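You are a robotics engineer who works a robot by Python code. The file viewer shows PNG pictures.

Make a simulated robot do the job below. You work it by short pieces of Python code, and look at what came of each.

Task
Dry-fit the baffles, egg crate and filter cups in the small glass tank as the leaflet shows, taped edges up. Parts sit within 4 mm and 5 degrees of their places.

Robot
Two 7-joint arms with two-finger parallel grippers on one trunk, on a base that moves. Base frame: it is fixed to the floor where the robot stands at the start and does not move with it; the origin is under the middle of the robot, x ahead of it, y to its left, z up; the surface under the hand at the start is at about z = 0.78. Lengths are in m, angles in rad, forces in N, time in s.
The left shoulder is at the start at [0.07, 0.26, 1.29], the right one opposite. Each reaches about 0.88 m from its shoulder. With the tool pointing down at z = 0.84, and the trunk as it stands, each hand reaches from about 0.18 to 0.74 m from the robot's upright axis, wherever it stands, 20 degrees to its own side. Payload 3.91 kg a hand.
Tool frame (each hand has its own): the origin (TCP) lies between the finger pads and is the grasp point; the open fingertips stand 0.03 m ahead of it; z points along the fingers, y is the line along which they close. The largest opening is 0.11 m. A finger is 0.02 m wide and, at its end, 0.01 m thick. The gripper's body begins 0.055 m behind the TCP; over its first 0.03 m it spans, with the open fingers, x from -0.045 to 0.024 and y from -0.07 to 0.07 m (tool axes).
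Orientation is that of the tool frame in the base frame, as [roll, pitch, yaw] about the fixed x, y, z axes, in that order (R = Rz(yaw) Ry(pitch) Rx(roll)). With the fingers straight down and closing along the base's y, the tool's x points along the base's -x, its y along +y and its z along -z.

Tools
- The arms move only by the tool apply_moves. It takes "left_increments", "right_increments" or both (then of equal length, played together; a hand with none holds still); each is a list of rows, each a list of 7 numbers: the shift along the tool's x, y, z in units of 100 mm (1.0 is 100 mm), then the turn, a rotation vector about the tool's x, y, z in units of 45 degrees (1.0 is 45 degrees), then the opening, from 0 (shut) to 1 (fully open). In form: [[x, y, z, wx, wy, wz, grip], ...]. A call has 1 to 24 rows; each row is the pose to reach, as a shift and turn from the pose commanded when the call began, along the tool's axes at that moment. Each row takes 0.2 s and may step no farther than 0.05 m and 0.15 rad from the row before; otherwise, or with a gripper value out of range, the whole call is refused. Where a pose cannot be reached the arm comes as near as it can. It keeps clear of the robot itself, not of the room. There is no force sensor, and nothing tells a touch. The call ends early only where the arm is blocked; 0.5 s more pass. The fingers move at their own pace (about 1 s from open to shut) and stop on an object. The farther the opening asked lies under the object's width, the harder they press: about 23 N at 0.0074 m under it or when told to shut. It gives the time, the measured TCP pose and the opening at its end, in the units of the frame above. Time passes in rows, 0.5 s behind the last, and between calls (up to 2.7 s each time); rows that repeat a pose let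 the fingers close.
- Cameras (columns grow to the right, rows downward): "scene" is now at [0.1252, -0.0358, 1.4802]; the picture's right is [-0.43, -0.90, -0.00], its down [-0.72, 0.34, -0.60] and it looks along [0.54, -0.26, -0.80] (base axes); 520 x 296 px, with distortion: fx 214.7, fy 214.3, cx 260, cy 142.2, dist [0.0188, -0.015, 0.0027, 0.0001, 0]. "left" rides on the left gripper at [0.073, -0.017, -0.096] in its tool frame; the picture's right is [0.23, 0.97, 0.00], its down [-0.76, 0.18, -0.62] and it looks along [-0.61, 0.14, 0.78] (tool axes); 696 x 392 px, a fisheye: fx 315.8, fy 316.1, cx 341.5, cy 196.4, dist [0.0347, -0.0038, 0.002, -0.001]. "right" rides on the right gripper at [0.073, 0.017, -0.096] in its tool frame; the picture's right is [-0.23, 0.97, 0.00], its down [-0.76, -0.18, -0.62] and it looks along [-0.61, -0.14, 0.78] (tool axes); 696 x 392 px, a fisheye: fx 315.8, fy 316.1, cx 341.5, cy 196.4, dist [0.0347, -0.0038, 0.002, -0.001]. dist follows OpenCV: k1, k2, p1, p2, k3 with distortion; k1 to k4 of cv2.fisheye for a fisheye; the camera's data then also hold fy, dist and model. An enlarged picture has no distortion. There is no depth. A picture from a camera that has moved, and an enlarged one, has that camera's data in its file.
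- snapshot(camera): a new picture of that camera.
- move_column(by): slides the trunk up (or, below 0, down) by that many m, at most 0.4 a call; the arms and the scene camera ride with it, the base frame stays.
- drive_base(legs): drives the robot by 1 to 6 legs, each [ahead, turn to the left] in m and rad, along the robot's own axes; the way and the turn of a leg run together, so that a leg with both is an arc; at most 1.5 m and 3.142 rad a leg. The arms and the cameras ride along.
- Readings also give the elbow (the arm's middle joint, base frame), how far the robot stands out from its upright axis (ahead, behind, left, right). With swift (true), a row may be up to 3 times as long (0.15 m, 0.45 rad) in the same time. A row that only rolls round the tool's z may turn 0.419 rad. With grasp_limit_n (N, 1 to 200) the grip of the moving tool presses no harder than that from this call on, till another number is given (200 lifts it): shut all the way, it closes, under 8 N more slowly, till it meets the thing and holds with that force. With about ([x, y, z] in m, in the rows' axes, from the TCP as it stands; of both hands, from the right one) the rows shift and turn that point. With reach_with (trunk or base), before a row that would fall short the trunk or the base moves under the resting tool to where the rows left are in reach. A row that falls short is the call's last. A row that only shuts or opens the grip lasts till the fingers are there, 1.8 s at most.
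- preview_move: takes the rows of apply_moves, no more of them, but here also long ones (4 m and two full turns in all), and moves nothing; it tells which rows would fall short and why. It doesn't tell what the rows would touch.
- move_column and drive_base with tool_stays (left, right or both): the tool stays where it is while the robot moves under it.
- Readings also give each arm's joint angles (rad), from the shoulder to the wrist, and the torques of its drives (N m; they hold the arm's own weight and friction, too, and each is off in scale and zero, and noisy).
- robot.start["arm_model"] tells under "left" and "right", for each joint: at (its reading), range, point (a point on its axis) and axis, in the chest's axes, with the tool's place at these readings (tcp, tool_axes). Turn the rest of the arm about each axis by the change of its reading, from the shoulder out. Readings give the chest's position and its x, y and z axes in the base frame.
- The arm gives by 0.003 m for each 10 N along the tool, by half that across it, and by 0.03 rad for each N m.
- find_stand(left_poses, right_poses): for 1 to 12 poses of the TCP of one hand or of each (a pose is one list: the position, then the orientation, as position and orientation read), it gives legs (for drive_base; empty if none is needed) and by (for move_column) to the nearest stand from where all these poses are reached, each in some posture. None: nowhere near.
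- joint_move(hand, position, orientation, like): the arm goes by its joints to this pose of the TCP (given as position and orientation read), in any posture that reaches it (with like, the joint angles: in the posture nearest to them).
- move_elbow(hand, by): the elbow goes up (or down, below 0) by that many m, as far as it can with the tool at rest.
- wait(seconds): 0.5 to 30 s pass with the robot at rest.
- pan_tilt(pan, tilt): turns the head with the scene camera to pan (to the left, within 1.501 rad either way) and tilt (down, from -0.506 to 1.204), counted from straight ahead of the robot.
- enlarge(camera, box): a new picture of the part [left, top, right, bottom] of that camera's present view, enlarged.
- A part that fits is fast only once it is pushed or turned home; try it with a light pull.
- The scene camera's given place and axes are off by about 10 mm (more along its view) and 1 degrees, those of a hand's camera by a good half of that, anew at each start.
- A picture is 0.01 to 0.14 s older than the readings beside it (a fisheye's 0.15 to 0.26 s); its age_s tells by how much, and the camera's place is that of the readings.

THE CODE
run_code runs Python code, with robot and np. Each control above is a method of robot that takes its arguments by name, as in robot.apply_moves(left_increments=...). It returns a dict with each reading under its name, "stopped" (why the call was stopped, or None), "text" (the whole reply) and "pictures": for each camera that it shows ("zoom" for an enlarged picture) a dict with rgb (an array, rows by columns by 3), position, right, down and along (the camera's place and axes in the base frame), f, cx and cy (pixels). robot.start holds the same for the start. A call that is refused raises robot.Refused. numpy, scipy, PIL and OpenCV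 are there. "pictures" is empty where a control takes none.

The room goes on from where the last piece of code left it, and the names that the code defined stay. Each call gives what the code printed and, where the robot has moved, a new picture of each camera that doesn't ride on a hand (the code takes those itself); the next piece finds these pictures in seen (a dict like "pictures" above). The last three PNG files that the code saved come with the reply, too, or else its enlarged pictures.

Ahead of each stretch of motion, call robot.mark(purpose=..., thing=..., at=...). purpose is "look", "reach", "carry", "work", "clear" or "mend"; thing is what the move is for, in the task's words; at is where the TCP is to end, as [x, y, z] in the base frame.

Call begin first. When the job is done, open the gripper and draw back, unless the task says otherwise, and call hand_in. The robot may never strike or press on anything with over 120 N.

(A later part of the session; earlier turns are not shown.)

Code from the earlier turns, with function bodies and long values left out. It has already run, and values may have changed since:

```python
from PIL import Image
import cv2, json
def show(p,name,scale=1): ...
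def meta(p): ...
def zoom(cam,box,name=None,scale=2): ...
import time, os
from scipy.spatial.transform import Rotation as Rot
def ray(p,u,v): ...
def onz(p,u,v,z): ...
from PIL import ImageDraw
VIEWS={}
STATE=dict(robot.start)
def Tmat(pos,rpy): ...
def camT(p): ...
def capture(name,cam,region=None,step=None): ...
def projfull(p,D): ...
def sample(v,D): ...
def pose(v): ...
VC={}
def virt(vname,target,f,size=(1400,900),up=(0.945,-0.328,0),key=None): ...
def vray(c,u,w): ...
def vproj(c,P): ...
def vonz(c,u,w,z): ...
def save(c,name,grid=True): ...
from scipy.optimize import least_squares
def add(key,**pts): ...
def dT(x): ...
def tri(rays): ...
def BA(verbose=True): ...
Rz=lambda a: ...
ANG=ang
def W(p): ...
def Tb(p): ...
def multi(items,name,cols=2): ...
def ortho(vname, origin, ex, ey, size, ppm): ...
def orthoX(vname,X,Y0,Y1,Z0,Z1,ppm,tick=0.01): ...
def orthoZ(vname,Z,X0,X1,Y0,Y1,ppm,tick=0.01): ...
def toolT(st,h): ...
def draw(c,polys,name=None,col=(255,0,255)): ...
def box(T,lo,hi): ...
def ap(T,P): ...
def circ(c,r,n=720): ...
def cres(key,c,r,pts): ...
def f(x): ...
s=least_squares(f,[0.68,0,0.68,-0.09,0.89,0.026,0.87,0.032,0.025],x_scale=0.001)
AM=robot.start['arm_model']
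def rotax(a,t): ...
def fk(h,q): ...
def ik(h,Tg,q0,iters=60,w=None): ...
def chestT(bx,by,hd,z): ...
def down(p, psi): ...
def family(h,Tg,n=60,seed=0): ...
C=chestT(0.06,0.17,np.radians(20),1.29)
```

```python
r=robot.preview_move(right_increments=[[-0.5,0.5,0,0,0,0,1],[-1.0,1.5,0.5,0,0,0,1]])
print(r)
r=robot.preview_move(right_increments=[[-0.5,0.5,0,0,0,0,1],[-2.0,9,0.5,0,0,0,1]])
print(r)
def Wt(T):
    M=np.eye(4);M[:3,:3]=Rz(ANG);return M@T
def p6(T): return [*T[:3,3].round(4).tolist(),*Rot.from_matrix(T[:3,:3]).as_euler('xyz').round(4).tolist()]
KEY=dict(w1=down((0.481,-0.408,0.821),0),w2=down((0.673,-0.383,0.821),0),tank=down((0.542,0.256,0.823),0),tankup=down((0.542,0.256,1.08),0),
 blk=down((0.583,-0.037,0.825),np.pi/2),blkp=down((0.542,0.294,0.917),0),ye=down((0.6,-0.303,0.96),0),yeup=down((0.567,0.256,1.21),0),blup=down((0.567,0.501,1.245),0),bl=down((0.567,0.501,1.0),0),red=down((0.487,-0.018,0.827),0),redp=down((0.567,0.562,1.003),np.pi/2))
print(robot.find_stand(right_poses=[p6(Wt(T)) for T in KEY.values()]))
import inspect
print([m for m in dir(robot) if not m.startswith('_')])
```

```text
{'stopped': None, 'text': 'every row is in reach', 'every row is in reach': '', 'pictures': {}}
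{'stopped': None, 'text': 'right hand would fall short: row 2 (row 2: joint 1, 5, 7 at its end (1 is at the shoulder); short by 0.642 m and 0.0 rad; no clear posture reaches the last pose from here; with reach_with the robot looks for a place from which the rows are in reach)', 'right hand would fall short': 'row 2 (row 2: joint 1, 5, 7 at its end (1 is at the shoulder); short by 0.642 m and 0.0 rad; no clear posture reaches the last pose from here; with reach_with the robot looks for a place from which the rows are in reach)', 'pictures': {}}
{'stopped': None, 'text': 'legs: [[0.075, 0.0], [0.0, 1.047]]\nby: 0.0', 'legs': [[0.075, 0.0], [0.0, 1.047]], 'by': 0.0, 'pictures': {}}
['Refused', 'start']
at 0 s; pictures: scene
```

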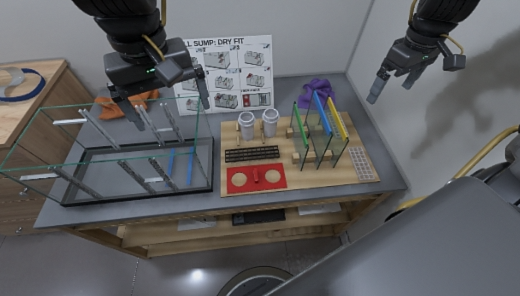

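```python
from scipy.spatial.transform import Slerp
def interpT(A,B,s):
    T=np.eye(4);T[:3,3]=A[:3,3]*(1-s)+B[:3,3]*s
    T[:3,:3]=A[:3,:3]@Rot.from_rotvec(s*Rot.from_matrix(A[:3,:3].T@B[:3,:3]).as_rotvec()).as_matrix();return T
def dbox(P,lo,hi): return np.linalg.norm(np.maximum(np.maximum(np.array(lo)-P,P-np.array(hi)),0),axis=-1)
WALLS=[((.457,.138,.78),(.462,.619,1.021)),((.672,.138,.78),(.677,.619,1.021)),((.457,.138,.78),(.677,.143,1.021)),((.457,.614,.78),(.677,.619,1.021))]
def armpts(h,q,C):
    T,P,A=fk(h,q);P=ap(C,P);T=C@T
    segs=[(P[1],P[3],.06),(P[3],P[4],.05),(P[4],P[5],.047),(P[5],P[6],.047)]
    pts=[];rad=[]
    for a,b,r in segs:
        for s in np.linspace(0,1,8): pts.append(a*(1-s)+b*s);rad.append(r)
    return np.array(pts),np.array(rad),T,P
def clear(h,q,C):
    pts,rad,T,P=armpts(h,q,C)
    dt=min((dbox(pts,*w)-rad).min() for w in WALLS)
    dw=(pts[:,1]+0.55-rad).min()
    head=ap(C,[0.04,0,0.2]);dh=(np.linalg.norm(pts-head,axis=1)-rad).min()-0.11
    Rg=AM[h]['R'];mj=np.minimum(q-Rg[:,0],Rg[:,1]-q).min()
    return dt,dw,dh,mj
def selfmotion(h,Tg,q,step=0.08,n=60):
    out=[q]
    for sg in(1,-1):
        qq=q.copy();prev=None
        for i in range(n):
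            T,P,A=fk(h,qq);J=np.vstack([np.cross(A,T[:3,3]-P).T,A.T]);nv=np.linalg.svd(J)[2][-1]
            if prev is None: nv*=sg*np.sign(nv[2])
            elif nv@prev<0: nv=-nv
            prev=nv;qn=qq+step*nv;Rg=AM[h]['R']
            if (qn<Rg[:,0]+.02).any() or (qn>Rg[:,1]-.02).any(): break
            qn,ok=ik(h,Tg,qn,10)
            if not ok: break
            qq=qn;out=[qq]+out if sg<0 else out+[qq]
    return out
def track(h,q,C,path,n=8):
    Ci=np.linalg.inv(C);T0=C@fk(h,q)[0];res=[]
    for nm,T in path:
        okk=True
        for s in np.linspace(0,1,n+1)[1:]:
            q,ok=ik(h,Ci@interpT(T0,T,s),q);okk&=ok
        T0=T;res.append((nm,q.copy(),okk))
    return res
hp=np.pi/2
PATH=[('w1up',down((0.481,-0.408,1.0),0)),('w1',KEY['w1']),('w1up',down((0.481,-0.408,1.08),0)),('tankup',KEY['tankup']),('tank',KEY['tank']),('tankup',KEY['tankup']),('w2up',down((0.673,-0.383,1.08),0)),('w2',KEY['w2']),('w2up',down((0.673,-0.383,1.08),0)),('tankup',KEY['tankup']),('tank',KEY['tank']),('tankup',KEY['tankup']),
('blkup',down((0.583,-0.037,1.05),hp)),('blk',KEY['blk']),('blkup',down((0.583,-0.037,1.08),hp)),('tankup',KEY['tankup']),('blkp',KEY['blkp']),('tankup',KEY['tankup']),('ye',KEY['ye']),('yeup',down((0.6,-0.303,1.21),0)),('yeup2',KEY['yeup']),('blup',KEY['blup']),('bl',KEY['bl']),('blup',down((0.567,0.5,1.08),0)),('redup',down((0.487,-0.018,1.08),0)),('red',KEY['red']),('redup',down((0.487,-0.018,1.08),0)),('redp',KEY['redp'])]
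q0=np.array(STATE['right_joint angles'])
for st in [(0.06,0.2,40,1.29),(0.06,0.14,55,1.29),(0.07,0.07,70,1.29)]:
    C=chestT(st[0],st[1],np.radians(st[2]),st[3]);print(st)
    for nm,q,ok in track('right',q0,C,PATH):
        if 'up' in nm and nm not in('yeup','yeup2','blup') and ok: continue
        print('  %-7s'%nm,ok,q.round(2),np.round(clear('right',q,C),3),ap(C,fk('right',q)[1][3]).round(2))
```

```text
(0.06, 0.2, 40, 1.29)
  w1      True [ 1.57  2.15 -2.52  1.34 -0.64  0.18 -1.58] [0.275 0.095 0.159 0.049] [ 0.34 -0.33  1.26]
  tankup  False [-0.95  2.51  0.87  2.33 -1.03  0.17  0.69] [0.163 0.536 0.159 0.06 ] [0.62 0.06 1.46]
  tank    False [-1.12  2.53  0.25  2.2  -0.36 -0.17  0.32] [0.015 0.536 0.159 0.033] [0.64 0.07 1.4 ]
  tankup  False [-0.94  2.51  0.86  2.33 -1.02  0.17  0.69] [0.163 0.536 0.159 0.056] [0.62 0.06 1.46]
  w2      True [ 0.75  1.52 -2.29  0.92 -0.04  0.62 -0.86] [0.266 0.12  0.159 0.278] [ 0.53 -0.23  1.25]
  tank    False [-1.11  2.53  0.25  2.21 -0.36 -0.17  0.32] [0.017 0.536 0.159 0.031] [0.64 0.08 1.4 ]
  tankup  False [-0.94  2.52  0.85  2.33 -1.01  0.16  0.69] [0.163 0.536 0.159 0.05 ] [0.62 0.06 1.46]
  blk     True [ 0.08  1.47 -0.82  2.01 -0.91 -0.39 -2.09] [0.128 0.266 0.159 0.5  ] [ 0.54 -0.22  1.23]
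  blkp    False [-1.06  2.54  0.47  2.22 -0.57 -0.08  0.47] [0.081 0.536 0.159 0.021] [0.63 0.08 1.42]
  tankup  False [-0.96  2.5   0.89  2.33 -1.05  0.17  0.69] [0.163 0.536 0.159 0.067] [0.62 0.06 1.46]
  ye      True [ 0.23  2.04 -1.55  1.74 -0.27  0.29 -0.94] [0.275 0.2   0.159 0.527] [ 0.48 -0.24  1.43]
  yeup    True [ 0.3   2.51 -1.26  1.75 -0.68  0.75 -1.09] [0.275 0.2   0.159 0.054] [ 0.38 -0.19  1.57]
  yeup2   True [-0.56  2.54  0.75  2.19 -1.    0.57  0.54] [0.275 0.509 0.159 0.022] [0.55 0.02 1.55]
  blup    False [-0.87  2.54  1.27  1.8  -1.37  0.55  0.35] [0.275 0.536 0.159 0.021] [0.6  0.07 1.5 ]
  bl      False [-0.87  2.54  0.56  1.96 -0.46  0.3   0.36] [0.159 0.536 0.159 0.021] [0.61 0.06 1.48]
  blup    False [-0.87  2.54  0.72  2.04 -0.57  0.26  0.54] [0.192 0.536 0.159 0.021] [0.61 0.06 1.48]
  redup   False [-0.23  2.46 -0.78  2.41 -0.28  0.21 -0.28] [0.213 0.395 0.159 0.103] [ 0.51 -0.09  1.56]
  red     False [-1.07  1.66 -0.07  2.3  -0.47 -0.59 -0.48] [0.135 0.275 0.159 0.081] [ 0.56 -0.22  1.28]
  redup   False [ 0.    2.28 -0.67  2.45 -0.63  0.18 -0.23] [0.21  0.321 0.159 0.068] [ 0.49 -0.17  1.52]
  redp    False [ 0.    2.28 -0.13  2.45 -0.26  0.29 -1.29] [0.245 0.332 0.159 0.068] [ 0.49 -0.16  1.53]
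(0.06, 0.14, 55, 1.29)
  w1      True [ 1.55  2.47 -2.53  1.4  -0.61  0.16 -1.61] [0.258 0.095 0.159 0.036] [ 0.35 -0.33  1.27]
  tankup  False [-1.04  2.22  1.07  2.43 -1.29  0.16  0.85] [0.163 0.538 0.159 0.079] [0.67 0.07 1.4 ]
  tank    False [-1.13  2.48  0.12  2.21 -0.3  -0.22  0.48] [0.034 0.538 0.159 0.022] [0.66 0.15 1.39]
  tankup  False [-0.71  2.46  0.47  2.42 -0.81  0.12  0.81] [0.163 0.538 0.159 0.093] [0.62 0.1  1.5 ]
  w2up    False [ 0.43  2.24 -1.98  1.43 -0.13  0.74 -0.95] [0.258 0.12  0.159 0.33 ] [ 0.51 -0.21  1.48]
  w2      True [ 1.89  2.1  -2.54  0.86 -0.92  0.29 -1.67] [0.254 0.12  0.159 0.03 ] [ 0.5  -0.27  1.21]
  tankup  False [-0.68  2.52  0.39  2.42 -0.73  0.11  0.8 ] [0.163 0.538 0.159 0.049] [0.61 0.11 1.52]
  tank    False [-1.1   2.53  0.08  2.22 -0.26 -0.21  0.5 ] [0.039 0.538 0.159 0.035] [0.66 0.16 1.4 ]
  tankup  False [-0.68  2.52  0.39  2.42 -0.72  0.11  0.8 ] [0.163 0.538 0.159 0.048] [0.61 0.11 1.52]
  blkup   False [-0.26  2.45 -1.17  2.49 -0.01 -0.08 -1.87] [0.193 0.453 0.159 0.027] [ 0.58 -0.04  1.55]
  blk     True [-0.62  1.7  -0.66  2.12 -0.32 -0.42 -1.94] [0.128 0.352 0.159 0.395] [ 0.64 -0.14  1.3 ]
  blkup   False [-0.2   2.54 -1.19  2.48 -0.01  0.04 -1.87] [0.215 0.461 0.159 0.022] [ 0.55 -0.03  1.58]
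  tankup  False [-0.67  2.54  0.35  2.42 -0.68  0.11  0.8 ] [0.163 0.538 0.159 0.021] [0.61 0.11 1.52]
  blkp    False [-1.12  2.55  0.37  2.2  -0.55 -0.15  0.67] [0.063 0.538 0.159 0.02 ] [0.65 0.18 1.4 ]
  tankup  False [-0.71  2.46  0.48  2.42 -0.82  0.12  0.81] [0.163 0.538 0.159 0.093] [0.62 0.1  1.5 ]
  ye      False [ 0.02  2.01 -2.05  1.81  0.43  0.22 -0.73] [0.258 0.2   0.159 0.513] [ 0.59 -0.17  1.42]
  yeup    True [-0.09  2.54 -2.1   1.84  0.51  0.74 -0.71] [0.258 0.2   0.159 0.029] [ 0.51 -0.08  1.59]
  yeup2   False [-0.83  2.54 -1.24  2.32  1.26  0.25 -0.19] [0.147 0.459 0.159 0.028] [0.64 0.09 1.48]
  blup    False [-0.96  2.54 -0.5   2.32  1.26 -0.27 -0.16] [0.102 0.538 0.159 0.028] [0.65 0.13 1.44]
  bl      False [-1.13  2.54  0.17  2.49  0.93 -1.23 -0.66] [0.096 0.538 0.159 0.02 ] [0.66 0.17 1.4 ]
  blup    False [-1.13  2.54  0.17  2.49  0.93 -1.24 -0.66] [0.096 0.538 0.159 0.02 ] [0.66 0.17 1.4 ]
  redup   False [-0.28  2.54 -1.29  2.49  0.11  0.15 -0.38] [0.218 0.449 0.159 0.02 ] [ 0.56 -0.02  1.57]
  red     False [-1.01  1.44 -0.16  2.34 -0.57 -0.76 -0.33] [0.109 0.3   0.159 0.14 ] [ 0.6  -0.19  1.24]
  redup   False [ 0.13  2.34 -1.14  2.43 -0.43  0.18 -0.29] [0.204 0.356 0.159 0.084] [ 0.54 -0.13  1.53]
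  redp    False [ 0.13  2.34 -0.24  2.49 -0.35  0.21 -1.08] [0.252 0.376 0.159 0.02 ] [ 0.54 -0.11  1.55]
(0.07, 0.07, 70, 1.29)
  w1up    False [ 0.88  2.51 -2.41  1.75 -0.48  0.37 -1.19] [0.248 0.133 0.159 0.056] [ 0.48 -0.26  1.46]
  w1      False [ 1.79  2.51 -2.41  0.8  -1.15  0.33 -1.95] [0.248 0.058 0.159 0.056] [ 0.47 -0.3   1.2 ]
  w1up    False [ 1.46  2.51 -2.41  0.8  -1.17  0.41 -2.01] [ 0.248 -0.014  0.159  0.056] [ 0.46 -0.31  1.3 ]
  tankup  False [ 2.72  2.51 -2.55  1.18 -1.17  0.48 -1.42] [0.042 0.365 0.159 0.02 ] [ 0.53 -0.12  1.01]
  tank    False [ 2.69  2.51 -2.42  1.18 -1.36 -0.24 -1.37] [0.095 0.353 0.159 0.056] [ 0.53 -0.14  1.02]
  tankup  False [ 2.69  2.51 -2.38  1.18 -1.36 -0.01 -1.4 ] [0.091 0.352 0.159 0.056] [ 0.53 -0.14  1.02]
  w2up    False [ 0.7   2.44 -2.3   1.51 -0.2   0.69 -1.01] [0.248 0.12  0.159 0.128] [ 0.52 -0.22  1.49]
  w2      True [ 1.67  2.37 -2.53  1.06 -0.72  0.33 -1.48] [0.248 0.12  0.159 0.035] [ 0.51 -0.29  1.24]
  tankup  False [-0.52  2.54  0.02  2.47 -0.52  0.06  0.88] [0.163 0.537 0.159 0.024] [0.6  0.15 1.55]
  tank    False [-1.11  2.48 -0.05  2.22 -0.19 -0.25  0.65] [0.054 0.537 0.159 0.037] [0.65 0.23 1.39]
  tankup  False [-0.52  2.55  0.01  2.47 -0.52  0.06  0.88] [0.163 0.537 0.159 0.02 ] [0.6  0.15 1.55]
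  blkup   False [-0.02  2.4  -1.54  2.47  0.   -0.04 -1.9 ] [0.196 0.447 0.159 0.039] [ 0.6  -0.04  1.55]
  blk     False [-0.04  1.68 -1.51  2.18 -0.02 -0.5  -1.9 ] [0.128 0.409 0.159 0.332] [ 0.7  -0.08  1.3 ]
  blkup   False [-0.02  2.5  -1.55  2.45  0.    0.11 -1.9 ] [0.22  0.452 0.159 0.061] [ 0.58 -0.03  1.58]
  tankup  False [-0.52  2.53  0.03  2.47 -0.54  0.06  0.88] [0.163 0.537 0.159 0.036] [0.6  0.14 1.54]
  blkp    False [-1.06  2.54  0.11  2.23 -0.37 -0.2   0.81] [0.053 0.537 0.159 0.024] [0.64 0.25 1.42]
  ye      False [ 0.44  2.14 -2.39  1.93  0.18  0.16 -0.74] [0.248 0.234 0.159 0.174] [ 0.61 -0.16  1.45]
  yeup    False [-0.63  2.14 -2.39  1.99  1.16  0.42 -0.51] [0.248 0.265 0.159 0.174] [0.68 0.02 1.45]
  yeup2   False [-0.67  2.41 -1.39  2.45  1.14  0.11 -0.27] [0.13  0.489 0.159 0.06 ] [0.65 0.11 1.49]
  blup    False [-0.93  2.41 -0.22  2.49  0.91 -0.95 -0.43] [0.107 0.537 0.159 0.02 ] [0.66 0.18 1.43]
  bl      False [-1.13  2.41 -0.05  2.49  0.77 -1.07 -0.43] [0.051 0.537 0.159 0.02 ] [0.67 0.21 1.38]
  blup    False [-1.13  2.41 -0.05  2.49  0.83 -1.1  -0.43] [0.057 0.537 0.159 0.02 ] [0.67 0.21 1.38]
  redup   False [-0.23  2.41 -0.56  2.49 -0.58  0.26  0.4 ] [0.14  0.528 0.159 0.02 ] [0.62 0.04 1.55]
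  red     False [-0.23  2.41 -0.78  2.49 -0.58  0.11  0.25] [0.141 0.522 0.159 0.02 ] [0.62 0.03 1.54]
  redup   False [-0.23  2.41 -0.75  2.49 -0.58  0.18  0.26] [0.14  0.523 0.159 0.02 ] [0.62 0.03 1.54]
  redp    False [-1.02  2.53  0.59  1.71 -0.71  0.3  -0.86] [0.133 0.537 0.159 0.034] [0.63 0.25 1.44]
at 0 s; pictures: none, as the robot has not moved
```

```python
def Rx_(a): c,s=np.cos(a),np.sin(a);o=np.ones_like(a);z=0*o;return np.stack([o,z,z,z,c,-s,z,s,c],-1).reshape(a.shape+(3,3))
def Ry_(a): c,s=np.cos(a),np.sin(a);o=np.ones_like(a);z=0*o;return np.stack([c,z,s,z,o,z,-s,z,c],-1).reshape(a.shape+(3,3))
def Rz_(a): c,s=np.cos(a),np.sin(a);o=np.ones_like(a);z=0*o;return np.stack([c,-s,z,s,c,z,z,z,o],-1).reshape(a.shape+(3,3))
rng=np.random.default_rng(0);Rg=AM['right']['R'];N=3000000
Q=rng.uniform(Rg[:4,0],Rg[:4,1],(N,4))
R3=Ry_(-Q[:,0])@Rx_(-Q[:,1])@Rz_(-Q[:,2]);E=np.array([.0698,-.2598,0])+R3@np.array([.0311,0,-.3784])
R4=R3@Ry_(-Q[:,3]);W5=E+R4@np.array([-.031,0,-.2321])
u=R4[:,2,:]  # up in link-4 frame = Rx(-q5)Ry(-q6) z
q6=-np.arcsin(np.clip(u[:,0],-1,1));q5=np.arctan2(u[:,1],u[:,2])
alt=np.abs(q5)>np.pi/2
q6=np.where(alt,np.sign(q6)*np.pi-q6,q6);q5=np.where(alt,q5-np.sign(q5)*np.pi,q5)
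R5=R4@Rx_(-q5);W6=W5+R5@np.array([0,0,-.0775]);TCP=W6-[0,0,.19]
R6=R5@Ry_(-q6);psi0=np.arctan2(-R6[:,1,0],-R6[:,0,0])
QQ=np.c_[Q,q5,q6];mj=np.minimum(QQ-Rg[:6,0],Rg[:6,1]-QQ).min(1)
ok=(mj>0)&(TCP[:,2]>-0.65)&(TCP[:,2]<0.1)
QQ,TCP,E,W5,W6,psi0,mj=[a[ok] for a in(QQ,TCP,E,W5,W6,psi0,mj)]
print(len(QQ),fk('right',np.r_[QQ[0],0])[0],TCP[0],psi0[0])
d=E-W6;steep=np.degrees(np.arccos(d[:,2]/np.linalg.norm(d,axis=1)))
def mapimg(sel,val,vmax):
    g=np.full((40,56),-1.);i=((0.85-TCP[sel,0])/0.025).astype(int);j=((0.4-TCP[sel,1])/0.025).astype(int);m=(i>=0)&(i<40)&(j>=0)&(j<56)
    np.maximum.at(g,(i[m],j[m]),val[sel][m])
    im=cv2.applyColorMap((np.clip(g/vmax,0,1)*255).astype(np.uint8),cv2.COLORMAP_JET)[...,::-1].copy();im[g<0]=0
    im=cv2.resize(im,None,fx=8,fy=8,interpolation=cv2.INTER_NEAREST)
    for x in np.arange(0,0.85,0.2): im[int((0.85-x)/0.025*8)]=255
    for y in np.arange(-0.8,0.4,0.2): im[:,int((0.4-y)/0.025*8)]=255
    return im
rows=[]
for zz in(-0.58,-0.47,-0.33,-0.2,-0.07):
    b=np.abs(TCP[:,2]-zz)<0.02
    rows.append(np.hstack([mapimg(b&(QQ[:,1]<1.5),mj,0.6),mapimg(b&(QQ[:,1]>1.64),mj,0.6),mapimg(b&(QQ[:,1]<1.5)&(steep<45),mj,0.6),mapimg(b&(QQ[:,1]>1.64)&(steep<45),mj,0.6)]))
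Image.fromarray(np.vstack(rows)).save('a.png')
```

```text
1098175 [[-0.1929 -0.9812  0.0001  0.6241]
 [-0.9812  0.1929 -0.0002 -0.541 ]
 [ 0.0001 -0.0001 -1.     -0.3123]
 [ 0.      0.      0.      1.    ]] [ 0.624  -0.5409 -0.3125] -1.7649384110724016
at 0 s; pictures: a.png
```

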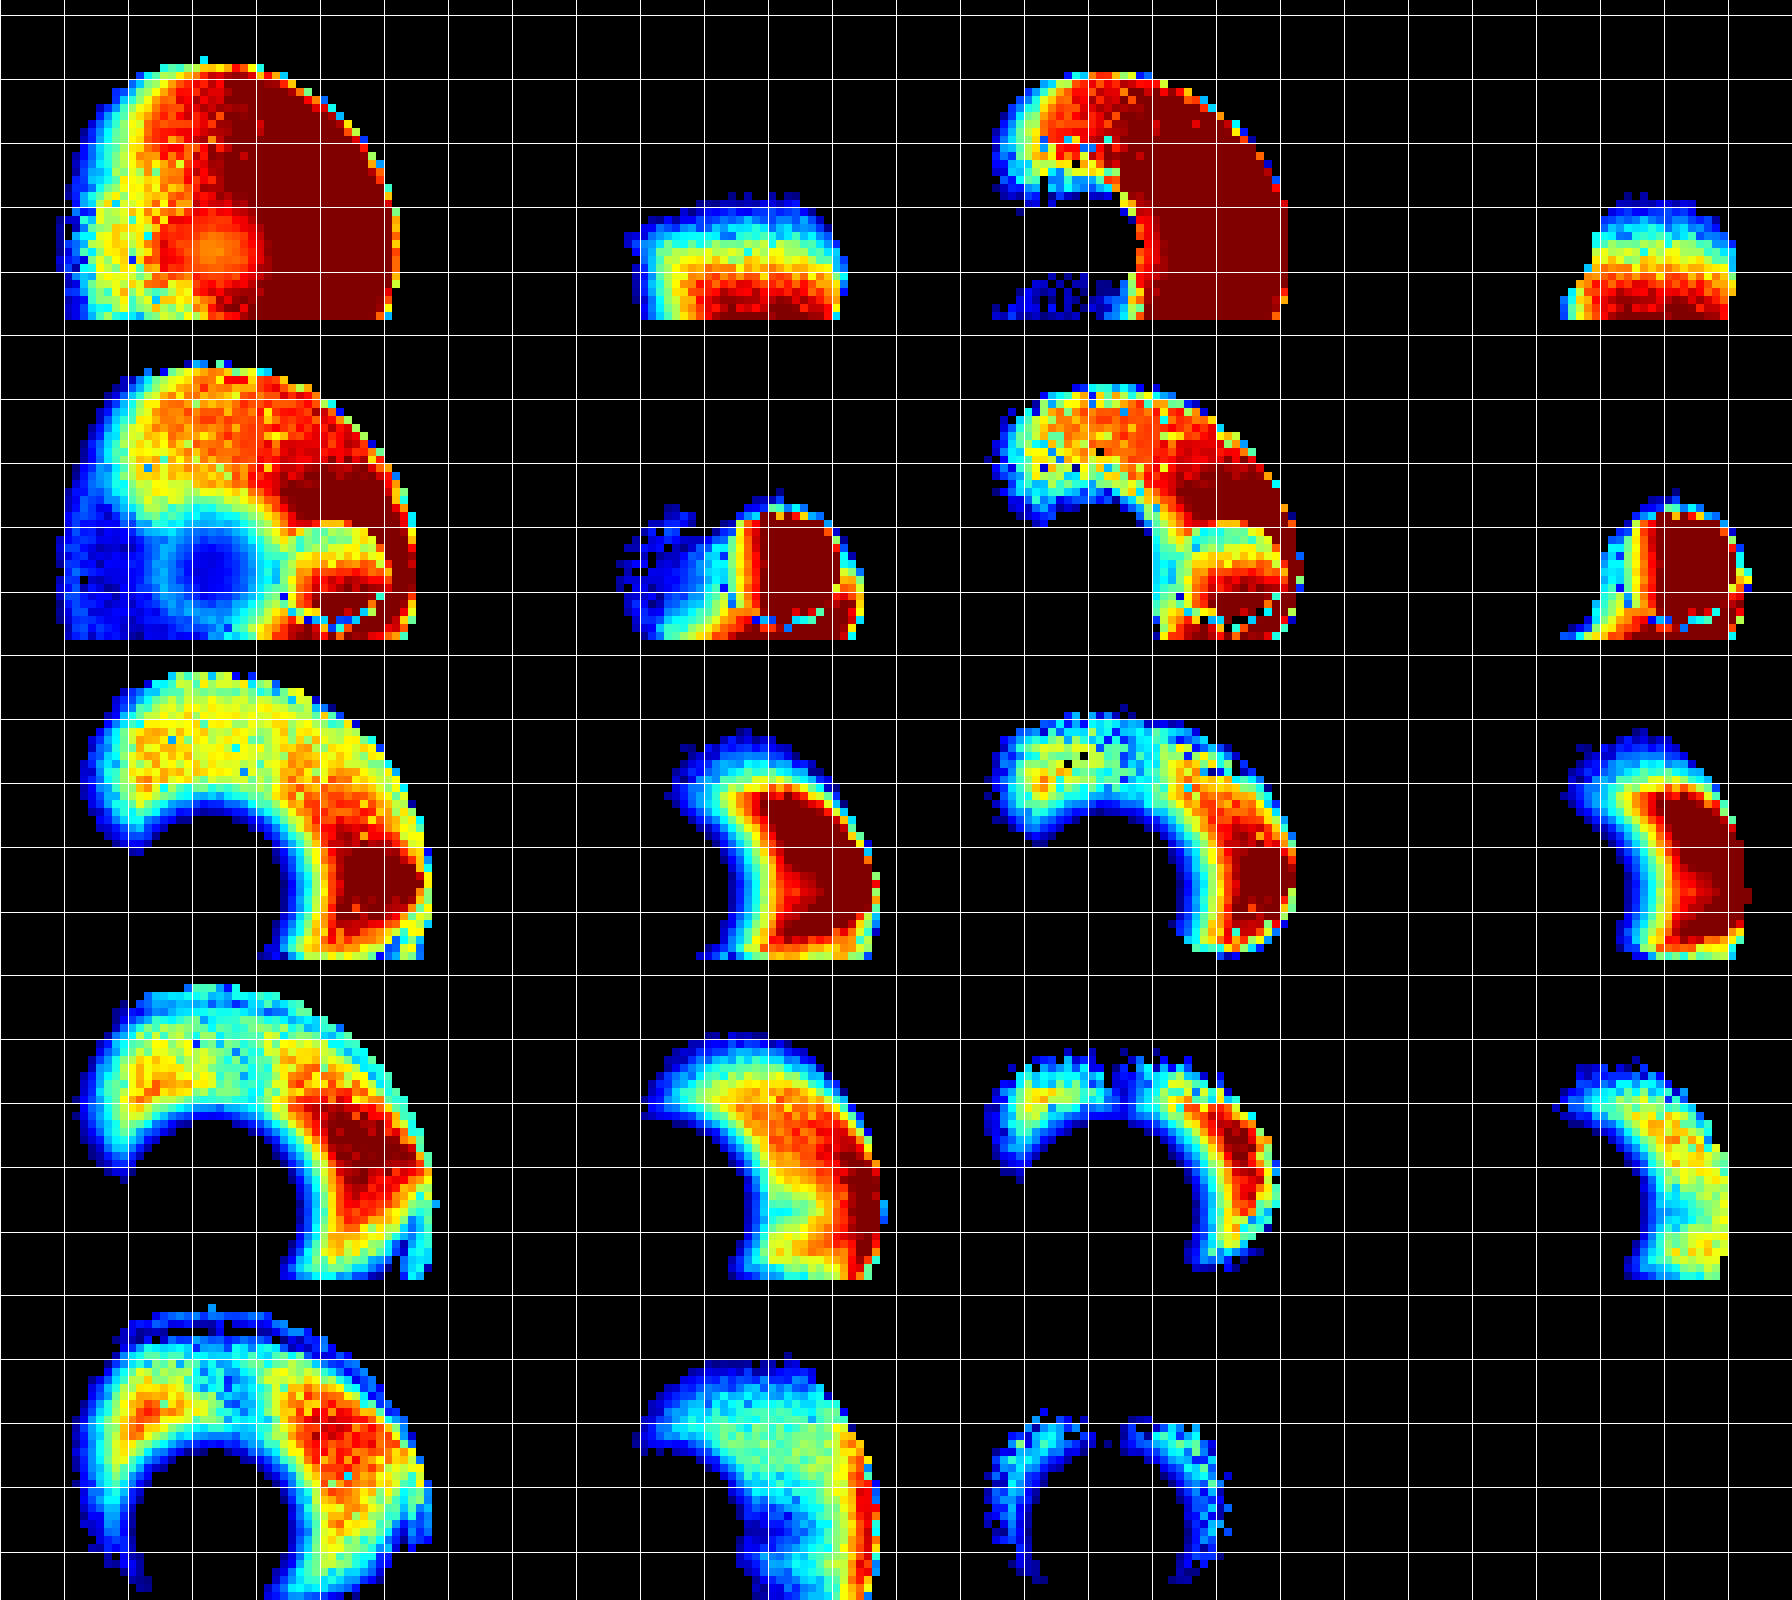

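```python
from scipy.spatial import cKDTree
tree=cKDTree(TCP)
q=np.r_[QQ[0],0.5];T=fk('right',q)[0];print(np.arctan2(T[1,0],T[0,0])-psi0[0])
KP=dict(w1=(0.481,-0.408,0.821,0),w1up=(0.481,-0.408,1.05,0),w2=(0.673,-0.383,0.821,0),w2up=(0.65,-0.383,1.05,0),tank=(0.542,0.256,0.823,0),tankup=(0.542,0.256,1.07,0),
 blk=(0.583,-0.037,0.825,hp),blkp=(0.542,0.294,0.917,0),ye=(0.6,-0.303,0.96,0),yeup=(0.567,0.256,1.2,0),grup=(0.567,0.332,1.19,0),blup=(0.567,0.501,1.235,0),bl=(0.567,0.501,1.0,0),red=(0.487,-0.018,0.827,0),redp=(0.567,0.562,1.003,hp),cup=(0.684,-0.095,0.925,0),cupp=(0.627,0.562,1.02,0))
def best(C,hd,p,full=False):
    pc=ap(np.linalg.inv(C),p[:3]);idx=np.array(tree.query_ball_point(pc,0.02),int)
    if len(idx)==0: return (-1,None) if full else -1
    q7=-((p[3]-hd-psi0[idx]+np.pi)%(2*np.pi)-np.pi)
    m=np.minimum(mj[idx],3.0-np.abs(q7));off=pc-TCP[idx]
    e=ap(C,E[idx]+off);w5=ap(C,W5[idx]+off)
    cl=e[:,1]+0.55-0.07
    if p[2]<0.95 and p[1]>0.1:
        for s in(0,.15,.3,.5):
            pt=w5*(1-s)+e*s
            for w in WALLS: cl=np.minimum(cl,dbox(pt,*w)-0.05)
    m=np.minimum(m,cl*10)
    m=np.minimum(m,(QQ[idx,3]-0.35))
    i=np.argmax(m)
    return (m[i],np.r_[QQ[idx[i]],q7[i]]) if full else m[i]
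res=[]
for bx in(0,0.04,0.08):
  for by in(0,0.05,0.1,0.15,0.2,0.25):
    for hd in(20,30,40,50,60,70):
        ms=[]
        for n,p in KP.items():
            zs=(1.29,) 
            ms.append(best(chestT(bx,by,np.radians(hd),1.29),np.radians(hd),p))
        res.append((bx,by,hd,np.array(ms)))
print(list(KP))
for r in sorted(res,key=lambda r:-r[3].min())[:8]: print(r[:3],r[3].round(2))
print()
for r in sorted(res,key=lambda r:-r[3][:13].min())[:8]: print(r[:3],r[3].round(2))
```

```text
-0.49999131372819927
['w1', 'w1up', 'w2', 'w2up', 'tank', 'tankup', 'blk', 'blkp', 'ye', 'yeup', 'grup', 'blup', 'bl', 'red', 'redp', 'cup', 'cupp']
(0.08, 0.25, 30) [0.91 0.5  0.41 0.63 0.46 0.25 0.58 0.42 0.65 0.32 0.43 0.34 0.28 0.33 0.21 0.49 0.23]
(0, 0.2, 50) [0.68 0.3  0.25 0.59 0.49 0.25 0.7  0.39 0.67 0.26 0.21 0.22 0.37 0.41 0.29 0.74 0.28]
(0.04, 0.15, 50) [0.69 0.26 0.73 0.55 0.45 0.25 0.55 0.41 0.59 0.23 0.21 0.25 0.34 0.28 0.32 0.71 0.2 ]
(0.04, 0.25, 40) [0.71 0.41 0.29 0.65 0.46 0.2  0.67 0.39 0.7  0.24 0.32 0.32 0.38 0.39 0.36 0.76 0.32]
(0.04, 0.1, 50) [0.73 0.33 0.91 0.51 0.46 0.33 0.52 0.39 0.66 0.29 0.33 0.21 0.32 0.26 0.19 0.64 0.22]
(0, 0.2, 40) [0.88 0.56 0.36 0.67 0.42 0.33 0.66 0.39 0.71 0.19 0.27 0.27 0.38 0.43 0.26 0.57 0.22]
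(0.08, 0.2, 40) [0.73 0.45 0.75 0.53 0.44 0.19 0.51 0.38 0.66 0.28 0.38 0.3  0.28 0.26 0.32 0.65 0.29]
(0.04, 0.2, 40) [0.81 0.53 0.58 0.58 0.46 0.25 0.61 0.4  0.68 0.29 0.3  0.28 0.34 0.35 0.31 0.69 0.19]

(0.08, 0.1, 50) [0.71 0.27 0.89 0.48 0.45 0.27 0.41 0.37 0.55 0.29 0.35 0.27 0.38 0.18 0.29 0.51 0.21]
(0.04, 0.2, 40) [0.81 0.53 0.58 0.58 0.46 0.25 0.61 0.4  0.68 0.29 0.3  0.28 0.34 0.35 0.31 0.69 0.19]
(0.08, 0.15, 40) [0.77 0.49 0.92 0.62 0.41 0.31 0.47 0.42 0.65 0.36 0.41 0.25 0.32 0.22 0.18 0.59 0.12]
(0.08, 0.25, 30) [0.91 0.5  0.41 0.63 0.46 0.25 0.58 0.42 0.65 0.32 0.43 0.34 0.28 0.33 0.21 0.49 0.23]
(0.04, 0.15, 50) [0.69 0.26 0.73 0.55 0.45 0.25 0.55 0.41 0.59 0.23 0.21 0.25 0.34 0.28 0.32 0.71 0.2 ]
(0.04, 0.1, 50) [0.73 0.33 0.91 0.51 0.46 0.33 0.52 0.39 0.66 0.29 0.33 0.21 0.32 0.26 0.19 0.64 0.22]
(0, 0.2, 50) [0.68 0.3  0.25 0.59 0.49 0.25 0.7  0.39 0.67 0.26 0.21 0.22 0.37 0.41 0.29 0.74 0.28]
(0.08, 0.2, 30) [0.91 0.53 0.67 0.65 0.42 0.32 0.55 0.36 0.67 0.38 0.43 0.21 0.28 0.3  0.05 0.46 0.01]
at 0 s; pictures: none, as the robot has not moved
```

```python
def ikn(h,Tg,q0,k=0.02,reps=6):
    q,ok=ik(h,Tg,q0);Rg=AM[h]['R']
    for i in range(reps):
        T,P,A=fk(h,q);J=np.vstack([np.cross(A,T[:3,3]-P).T,A.T]);nv=np.linalg.svd(J)[2][-1]
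        g=1/(q-Rg[:,0])**2-1/(Rg[:,1]-q)**2
        st=np.clip(k*(nv@g),-0.05,0.05)
        qn,okn=ik(h,Tg,np.clip(q+nv*st,Rg[:,0]+.02,Rg[:,1]-.02),15)
        if okn or not ok: q,ok=qn,okn
    return q,ok
def track(h,q,C,path,n=8):
    Ci=np.linalg.inv(C);T0=C@fk(h,q)[0];res=[]
    for nm,T in path:
        okk=True;mm=9
        for s in np.linspace(0,1,n+1)[1:]:
            q,ok=ikn(h,Ci@interpT(T0,T,s),q);okk&=ok;mm=min(mm,clear(h,q,C)[3])
        T0=T;res.append((nm,q.copy(),okk,mm))
    return res
C=chestT(0.06,0.22,np.radians(33),1.29)
for n,p in KP.items():
    m,q=best(C,np.radians(33),p,True);print('%-7s'%n,round(m,2),q.round(2),ap(C,fk('right',q)[1][3]).round(2))
m,qs=best(C,np.radians(33),KP['w1up'],True)
for nm,q,ok,mm in track('right',qs,C,PATH):
    print('  %-7s'%nm,ok,round(mm,2),q.round(2),np.round(clear('right',q,C),3),ap(C,fk('right',q)[1][3]).round(2))
orthoZ('l0',0.0,-0.5,1.0,-0.3,1.5,700,0.1).save('a.png')
```

```text
w1      0.89 [-0.14  1.67 -1.68  1.39  0.26  0.27 -0.94] [ 0.46 -0.28  1.3 ]
w1up    0.45 [-0.65  2.11 -1.81  1.7   0.93  0.35 -0.76] [ 0.53 -0.19  1.43]
w2      0.58 [ 0.89  1.49 -1.98  0.93 -0.57  0.51 -1.26] [ 0.5  -0.25  1.24]
w2up    0.61 [ 2.36  0.97  1.71  1.36  0.82  0.56 -0.38] [ 0.55 -0.16  1.42]
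tank    0.45 [ 1.41  0.57 -2.11  1.94 -1.02 -0.34  0.31] [0.63 0.07 1.22]
tankup  0.27 [ 2.05  0.6  -2.08  2.25 -1.16  0.17  0.58] [0.61 0.04 1.43]
blk     0.58 [ 1.07  1.38 -1.88  1.94 -0.83 -0.35 -2.13] [ 0.53 -0.22  1.23]
blkp    0.42 [ 1.66  0.43 -2.15  2.   -1.04 -0.14  0.52] [0.63 0.12 1.31]
ye      0.65 [ 2.13  0.92  1.91  1.69  0.75  0.24 -0.51] [ 0.58 -0.13  1.39]
yeup    0.36 [ 2.45  0.53 -2.18  2.1  -1.1   0.58  0.48] [0.55 0.02 1.54]
grup    0.37 [ 2.27  0.38 -2.14  1.93 -1.09  0.51  0.48] [0.56 0.1  1.51]
Traceback (most recent call last):
  File "code21", line 21, in <module>
    m,q=best(C,np.radians(33),p,True);print('%-7s'%n,round(m,2),q.round(2),ap(C,fk('right',q)[1][3]).round(2))
                                                                ^^^^^^^
AttributeError: 'NoneType' object has no attribute 'round'
at 0 s; pictures: none, as the robot has not moved
```

```python
for st in[(0.07,0.22,35,1.29),(0.07,0.22,35,1.40)]:
    C=chestT(st[0],st[1],np.radians(st[2]),st[3]);print(st)
    qs=np.array([1.0,1.6,-2.0,1.7,-0.7,0.3,-1.2]);qs,ok=ik('right',np.linalg.inv(C)@PATH[0][1],qs);print(ok)
    for nm,q,ok,mm in track('right',qs,C,PATH+[('up',down((0.567,0.562,1.1),hp)),('cup',down((0.684,-0.095,1.1),0)),('cup',down((0.684,-0.095,0.925),0)),('cup',down((0.684,-0.095,1.16),0)),('cupup',down((0.627,0.562,1.16),0)),('cupp',down((0.627,0.562,1.01),0))]):
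        print('  %-7s'%nm,ok,round(mm,2),q.round(2),np.round(clear('right',q,C),3),ap(C,fk('right',q)[1][3]).round(2))
orthoZ('l0',0.0,-0.5,1.0,-0.3,1.5,700,0.1).save('a.png')
```

```text
(0.07, 0.22, 35, 1.29)
True
  w1up    True 0.33 [ 0.4   2.16 -1.92  1.67 -0.12  0.43 -1.2 ] [0.277 0.095 0.159 0.408] [ 0.4  -0.27  1.46]
  w1      True 0.46 [-0.09  1.63 -1.88  1.36  0.41  0.25 -0.87] [0.276 0.095 0.159 0.689] [ 0.49 -0.27  1.28]
  w1up    True 0.34 [-0.11  2.23 -1.95  1.7   0.47  0.54 -0.95] [0.277 0.095 0.159 0.339] [ 0.47 -0.21  1.5 ]
  tankup  False 0.06 [-0.87  2.39  0.85  2.38 -0.98  0.19  0.56] [0.175 0.473 0.159 0.13 ] [ 0.61 -0.02  1.46]
  tank    False 0.1 [-0.92  2.23  0.32  2.4  -0.61 -0.25  0.14] [0.054 0.416 0.159 0.116] [ 0.61 -0.07  1.41]
  tankup  False 0.05 [-0.76  2.34  0.74  2.42 -0.92  0.19  0.51] [0.179 0.446 0.159 0.096] [ 0.59 -0.04  1.48]
  w2up    True 0.06 [ 0.13  2.04 -1.15  1.24 -0.71  0.74 -1.27] [0.277 0.12  0.159 0.524] [ 0.47 -0.24  1.44]
  w2      True 0.57 [ 0.13  1.45 -1.17  0.78 -0.63  0.56 -1.38] [0.265 0.12  0.159 0.746] [ 0.51 -0.25  1.22]
  w2up    True 0.49 [ 0.05  2.07 -1.19  1.27 -0.54  0.77 -1.16] [0.277 0.12  0.159 0.494] [ 0.48 -0.23  1.45]
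  tankup  False 0.07 [-0.85  2.38  0.84  2.39 -0.97  0.19  0.55] [0.176 0.469 0.159 0.125] [ 0.61 -0.02  1.47]
  tank    False 0.09 [-0.9   2.21  0.3   2.4  -0.61 -0.25  0.12] [0.056 0.409 0.159 0.11 ] [ 0.61 -0.08  1.41]
  tankup  False 0.04 [-0.74  2.34  0.72  2.42 -0.9   0.19  0.51] [0.181 0.442 0.159 0.091] [ 0.59 -0.05  1.48]
  blkup   True 0.04 [-0.1   2.11 -0.4   2.38 -0.85  0.05 -1.79] [0.193 0.292 0.159 0.136] [ 0.5  -0.2   1.47]
  blk     False 0.09 [-1.06  1.96 -0.09  2.05 -0.4  -0.29 -1.98] [0.155 0.327 0.159 0.09 ] [ 0.59 -0.16  1.33]
  blkup   True 0.04 [-0.01  2.15 -0.4   2.39 -0.89  0.14 -1.78] [0.214 0.29  0.159 0.123] [ 0.49 -0.2   1.49]
  tankup  False 0.04 [-0.96  2.46  0.95  2.35 -1.05  0.18  0.61] [0.175 0.509 0.159 0.109] [0.62 0.02 1.45]
  blkp    False 0.11 [-1.    2.41  0.5   2.3  -0.6  -0.09  0.33] [0.073 0.488 0.159 0.155] [ 0.63 -0.    1.43]
  tankup  False 0.13 [-0.96  2.43  0.96  2.36 -1.06  0.18  0.6 ] [0.174 0.498 0.159 0.137] [0.62 0.01 1.45]
  ye      True 0.03 [ 0.24  2.   -1.39  1.71 -0.42  0.29 -1.  ] [0.277 0.2   0.159 0.563] [ 0.46 -0.26  1.42]
  yeup    True 0.2 [ 0.46  2.36 -0.99  1.68 -1.12  0.65 -1.26] [0.277 0.2   0.159 0.201] [ 0.36 -0.24  1.52]
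  yeup2   True 0.07 [-0.78  2.49  1.14  2.17 -1.28  0.54  0.5 ] [0.277 0.502 0.159 0.074] [0.59 0.01 1.51]
  blup    False 0.07 [-0.79  2.49  1.2   1.92 -1.25  0.57  0.35] [0.277 0.502 0.159 0.078] [0.59 0.01 1.51]
  bl      False 0.08 [-0.92  2.4   0.68  2.03 -0.53  0.26  0.22] [0.153 0.481 0.159 0.167] [ 0.62 -0.01  1.45]
  blup    False 0.17 [-0.83  2.36  0.81  2.07 -0.67  0.33  0.3 ] [0.211 0.462 0.159 0.202] [ 0.6  -0.03  1.47]
  redup   False 0.06 [-0.08  2.28 -0.54  2.46 -0.64  0.17 -0.22] [0.211 0.32  0.159 0.058] [ 0.48 -0.17  1.52]
  red     False 0.05 [-0.24  1.27 -0.43  2.27 -1.21 -0.66 -0.36] [0.109 0.243 0.159 0.246] [ 0.48 -0.25  1.16]
  redup   False 0.06 [-0.07  2.26 -0.53  2.45 -0.67  0.18 -0.22] [0.211 0.314 0.159 0.063] [ 0.48 -0.18  1.52]
  redp    False 0.06 [-1.    2.45  0.99  2.22 -0.79 -0.05 -1.08] [0.191 0.51  0.159 0.115] [0.62 0.02 1.44]
  up      False 0.12 [-0.93  2.41  0.91  2.21 -0.66  0.07 -1.05] [0.203 0.488 0.159 0.157] [ 0.62 -0.    1.45]
  cup     False 0.12 [-0.05  2.12 -0.39  1.95 -0.97  0.36 -0.57] [0.269 0.289 0.159 0.447] [ 0.5  -0.2   1.48]
  cup     True 0.47 [-0.61  1.84 -0.12  1.82 -0.8   0.05 -0.62] [0.189 0.285 0.159 0.54 ] [ 0.55 -0.21  1.35]
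  cup     True 0.35 [ 0.02  2.22 -0.37  1.93 -1.02  0.49 -0.59] [0.277 0.298 0.159 0.347] [ 0.47 -0.19  1.51]
  cupup   False 0.11 [-0.91  2.41  1.02  1.85 -0.79  0.46  0.29] [0.256 0.488 0.159 0.153] [ 0.61 -0.    1.46]
  cupp    False 0.15 [-0.87  2.36  0.64  1.97 -0.47  0.26  0.13] [0.169 0.463 0.159 0.206] [ 0.61 -0.03  1.45]
(0.07, 0.22, 35, 1.4)
True
  w1up    True 0.34 [ 0.14  1.83 -2.01  1.52  0.3   0.3  -0.98] [0.37  0.095 0.159 0.556] [ 0.47 -0.27  1.47]
  w1      True 0.59 [-0.27  1.33 -1.61  0.99  0.33  0.32 -0.84] [0.351 0.095 0.159 0.881] [ 0.45 -0.27  1.28]
  w1up    True 0.59 [-0.18  1.98 -1.89  1.63  0.51  0.35 -0.91] [0.37  0.095 0.159 0.588] [ 0.49 -0.24  1.52]
  tankup  False 0.02 [-1.09  2.53  0.66  2.28 -0.77 -0.07  0.5 ] [0.185 0.537 0.159 0.031] [0.63 0.05 1.53]
  tank    False 0.03 [-1.06  2.42  0.28  2.25 -0.46 -0.19  0.18] [0.123 0.49  0.159 0.091] [ 0.63 -0.    1.52]
  tankup  False 0.1 [-0.97  2.38  0.58  2.35 -0.74 -0.05  0.39] [0.197 0.478 0.159 0.163] [ 0.62 -0.01  1.54]
  w2up    True 0.05 [ 0.02  1.86 -1.2   1.19 -0.47  0.63 -1.14] [0.37  0.12  0.159 0.705] [ 0.5  -0.25  1.48]
  w2      False 0.34 [ 0.29  1.15 -1.76  0.41 -0.17  0.76 -1.  ] [0.304 0.132 0.159 0.374] [ 0.51 -0.2   1.22]
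  w2up    True 0.38 [ 0.34  1.81 -1.27  1.14 -0.76  0.56 -1.34] [0.37  0.12  0.159 0.703] [ 0.48 -0.27  1.46]
  tankup  False 0.04 [-1.07  2.51  0.64  2.29 -0.76 -0.07  0.48] [0.187 0.534 0.159 0.051] [0.63 0.04 1.53]
  tank    False 0.05 [-1.04  2.38  0.27  2.27 -0.47 -0.2   0.15] [0.125 0.477 0.159 0.108] [ 0.63 -0.01  1.52]
  tankup  False 0.12 [-0.94  2.36  0.55  2.36 -0.73 -0.05  0.37] [0.2   0.467 0.159 0.15 ] [ 0.62 -0.02  1.54]
  blkup   False 0.08 [-0.53  1.87 -0.19  2.25 -0.82 -0.21 -1.88] [0.193 0.286 0.159 0.261] [ 0.55 -0.2   1.48]
  blk     False 0.03 [ 0.09  1.17 -0.83  1.66 -0.87 -0.46 -2.42] [0.128 0.28  0.159 0.585] [ 0.5  -0.21  1.23]
  blkup   True 0.14 [ 0.42  1.62 -0.71  2.3  -1.32 -0.16 -1.85] [0.214 0.24  0.159 0.144] [ 0.51 -0.25  1.41]
  tankup  False 0.03 [-1.11  2.51  0.68  2.28 -0.8  -0.08  0.49] [0.184 0.537 0.159 0.047] [0.64 0.05 1.52]
  blkp    False 0.04 [-1.11  2.52  0.45  2.24 -0.54 -0.19  0.32] [0.14  0.534 0.159 0.037] [0.64 0.04 1.51]
  tankup  False 0.04 [-1.09  2.51  0.66  2.29 -0.78 -0.07  0.49] [0.185 0.536 0.159 0.051] [0.63 0.05 1.53]
  ye      False 0.05 [-0.16  1.76 -1.22  1.54 -0.19  0.22 -0.94] [0.37  0.2   0.159 0.804] [ 0.51 -0.25  1.44]
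  yeup    True 0.29 [ 0.31  2.28 -1.24  1.79 -0.63  0.5  -1.05] [0.37  0.2   0.159 0.285] [ 0.4  -0.24  1.62]
  yeup2   True 0.07 [-1.02  2.49  1.05  2.24 -1.17  0.24  0.57] [0.294 0.528 0.159 0.071] [0.62 0.04 1.55]
  blup    False 0.07 [-0.99  2.49  1.13  2.04 -0.95  0.29  0.49] [0.337 0.523 0.159 0.079] [0.62 0.03 1.56]
  bl      False 0.08 [-0.95  2.41  0.51  2.11 -0.39  0.07  0.19] [0.211 0.485 0.159 0.154] [ 0.62 -0.    1.55]
  blup    False 0.17 [-0.85  2.33  0.66  2.12 -0.58  0.27  0.28] [0.274 0.451 0.159 0.234] [ 0.61 -0.04  1.56]
  redup   False 0.12 [-0.54  1.87 -0.24  2.2  -0.78 -0.03 -0.37] [0.193 0.284 0.159 0.317] [ 0.55 -0.21  1.47]
  red     False 0.04 [-0.03  1.17 -0.92  1.92 -0.75 -0.67 -0.72] [0.109 0.267 0.159 0.59 ] [ 0.48 -0.22  1.23]
  redup   False 0.02 [-0.85  2.38 -0.55  2.49  0.   -0.38 -0.3 ] [0.198 0.435 0.159 0.025] [ 0.61 -0.05  1.55]
  redp    False 0.02 [-1.09  2.5   0.9   2.18 -0.74 -0.11 -1.12] [0.243 0.534 0.159 0.058] [0.63 0.04 1.53]
  up      False 0.07 [-0.99  2.43  0.99  2.29 -0.82 -0.1  -1.05] [0.295 0.5   0.159 0.14 ] [0.62 0.01 1.55]
  cup     False 0.02 [-0.29  1.92 -0.32  1.9  -0.89  0.14 -0.59] [0.269 0.28  0.159 0.581] [ 0.53 -0.21  1.51]
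  cup     False 0.09 [-0.97  1.81  0.01  1.7  -0.58  0.03 -0.66] [0.227 0.288 0.159 0.184] [ 0.56 -0.2   1.42]
  cup     False 0.18 [-0.15  2.06 -0.4   1.94 -0.88  0.26 -0.56] [0.313 0.289 0.159 0.509] [ 0.52 -0.2   1.56]
  cupup   False 0.1 [-1.01  2.47  0.88  1.85 -0.66  0.32  0.22] [0.29  0.515 0.159 0.099] [0.62 0.03 1.55]
  cupp    False 0.1 [-0.93  2.39  0.54  2.04 -0.39  0.1   0.15] [0.23  0.475 0.159 0.18 ] [ 0.62 -0.02  1.55]
at 0 s; pictures: a.png
```

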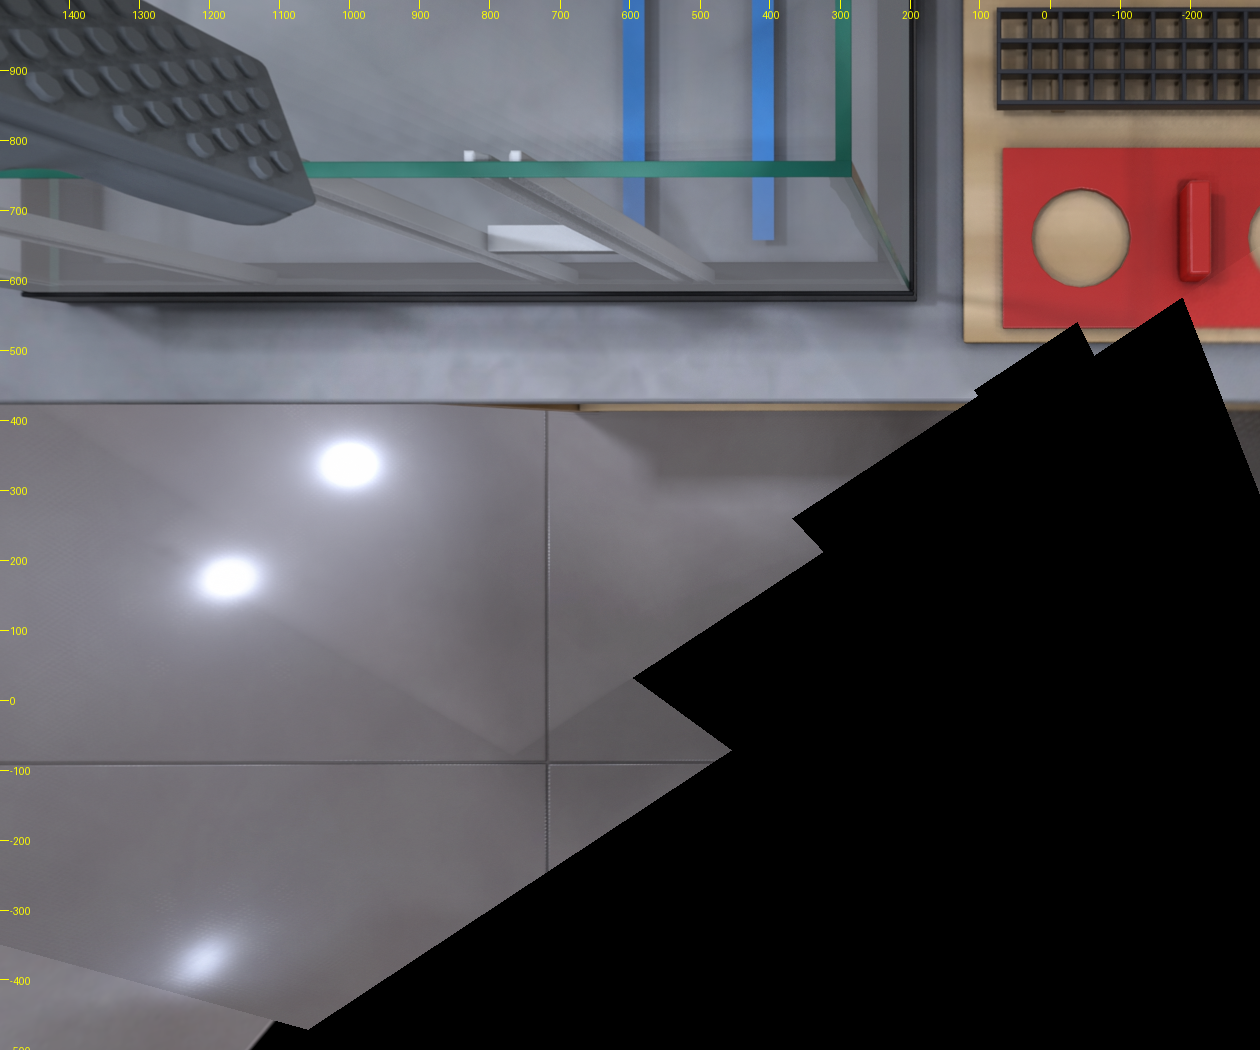

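```python
def rowof(T0,T,g):
    D=np.linalg.inv(T0)@T
    return [*(D[:3,3]/0.1),*(Rot.from_matrix(D[:3,:3]).as_rotvec()/(np.pi/4)),g]
def chestnow():
    T=np.eye(4);T[:3,:3]=np.array(STATE['chest axes']).T;T[:3,3]=STATE['chest position'];return T
def pv_stand(st,path,h='right'):
    C=chestT(st[0],st[1],np.radians(st[2]),st[3]);M=chestnow()@np.linalg.inv(C);T0=toolT(STATE,h)
    rows=[list(map(float,rowof(T0,M@T,1.0))) for n,T in path]
    return robot.preview_move(**{h+'_increments':rows})['text']
P1=[('w1up',down((0.481,-0.408,1.0),0)),('w1',KEY['w1']),('w1up',down((0.481,-0.408,1.07),0)),('mid',down((0.6,-0.05,1.07),0)),('tankup',KEY['tankup']),('tank',KEY['tank']),('tankup',KEY['tankup']),('w2up',down((0.673,-0.383,1.06),0)),('w2',KEY['w2'])]
P2=[('blup',down((0.6,-0.243,1.08),0)),('bl',down((0.6,-0.243,0.995),0)),('blup',down((0.6,-0.243,1.24),0)),('mid',down((0.65,0.1,1.24),0)),('blup',KEY['blup']),('bl',KEY['bl']),('blup',down((0.567,0.5,1.08),0))]
t0=time.time()
for st in[(0.07,0.22,35,1.29),(0.07,0.22,35,1.40),(0.07,0.2,20,1.35),(0.0,0.05,60,1.35),(-0.08,-0.05,80,1.33)]:
    print(st);print('  ',pv_stand(st,P1));print('  ',pv_stand(st,P2),round(time.time()-t0))
rows=[]
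for zz in(-0.58,-0.47,-0.35,-0.26,-0.18):
    b=np.abs(TCP[:,2]-zz)<0.02
    rows.append(np.hstack([mapimg(b&(QQ[:,1]<1.57)&(QQ[:,2]<-0.8)&(QQ[:,0]>0.3),mj,0.6),mapimg(b&(QQ[:,0]<1.2)&(QQ[:,2]<1.5)&(QQ[:,1]>1.2),mj,0.6)]))
Image.fromarray(np.vstack(rows)).save('a.png')
```

```text
(0.07, 0.22, 35, 1.29)
   right hand would fall short: row 6, 7 (row 6: joint 1, 2 at its end (1 is at the shoulder); short by 0.199 m and 0.0 rad; another posture of the arm reaches the last pose; with reach_with the robot looks for a place from which the rows are in reach)
   right hand would fall short: row 5, 6, 7 (row 5: joint 2, 5 at its end (1 is at the shoulder); short by 0.217 m and 0.0 rad; another posture of the arm reaches the last pose; with reach_with the robot looks for a place from which the rows are in reach) 2
(0.07, 0.22, 35, 1.4)
   right hand would fall short: row 9 (row 9: the arm is stretched; short by 0.021 m and 0.0 rad; the last pose is in reach with the trunk moved by -0.15 m; with reach_with the robot looks for a place from which the rows are in reach)
   right hand would fall short: row 5, 6, 7 (row 5: joint 1, 2, 5 at its end (1 is at the shoulder); short by 0.193 m and 0.0 rad; another posture of the arm reaches the last pose; with reach_with the robot looks for a place from which the rows are in reach) 4
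(0.07, 0.2, 20, 1.35)
   right hand would fall short: row 5, 6, 7, 8, 9 (row 5: joint 1, 2 at its end (1 is at the shoulder); short by 0.145 m and 0.0 rad; another posture of the arm reaches the last pose; with reach_with the robot looks for a place from which the rows are in reach)
   right hand would fall short: row 5, 6, 7 (row 5: joint 2, 5 at its end (1 is at the shoulder); short by 0.373 m and 0.0 rad; no clear posture reaches the last pose from here; it does with the base 0.3 m ahead and 0.0 to the left and the trunk moved by -0.15; it does with the tool turned by [-0.175, -0.489, 0.0] rad about the base axes; with reach_with the robot looks for a place from which the rows are in reach) 6
(0.0, 0.05, 60, 1.35)
   right hand would fall short: row 6, 7 (row 6: joint 1, 2 at its end (1 is at the shoulder); short by 0.156 m and 0.0 rad; another posture of the arm reaches the last pose; with reach_with the robot looks for a place from which the rows are in reach)
   right hand would fall short: row 5, 6, 7 (row 5: joint 2, 5 at its end (1 is at the shoulder); short by 0.124 m and 0.0 rad; another posture of the arm reaches the last pose; with reach_with the robot looks for a place from which the rows are in reach) 8
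(-0.08, -0.05, 80, 1.33)
   right hand would fall short: row 2, 3, 6, 7, 9 (row 2: joint 2, 3 at its end (1 is at the shoulder); short by 0.089 m and 0.0 rad; another posture of the arm reaches the last pose; with reach_with the robot looks for a place from which the rows are in reach)
   right hand would fall short: row 4, 5, 6, 7 (row 4: joint 2, 5 at its end (1 is at the shoulder); short by 0.092 m and 0.0 rad; another posture of the arm reaches the last pose; with reach_with the robot looks for a place from which the rows are in reach) 10
at 0 s; pictures: scene, a.png
```

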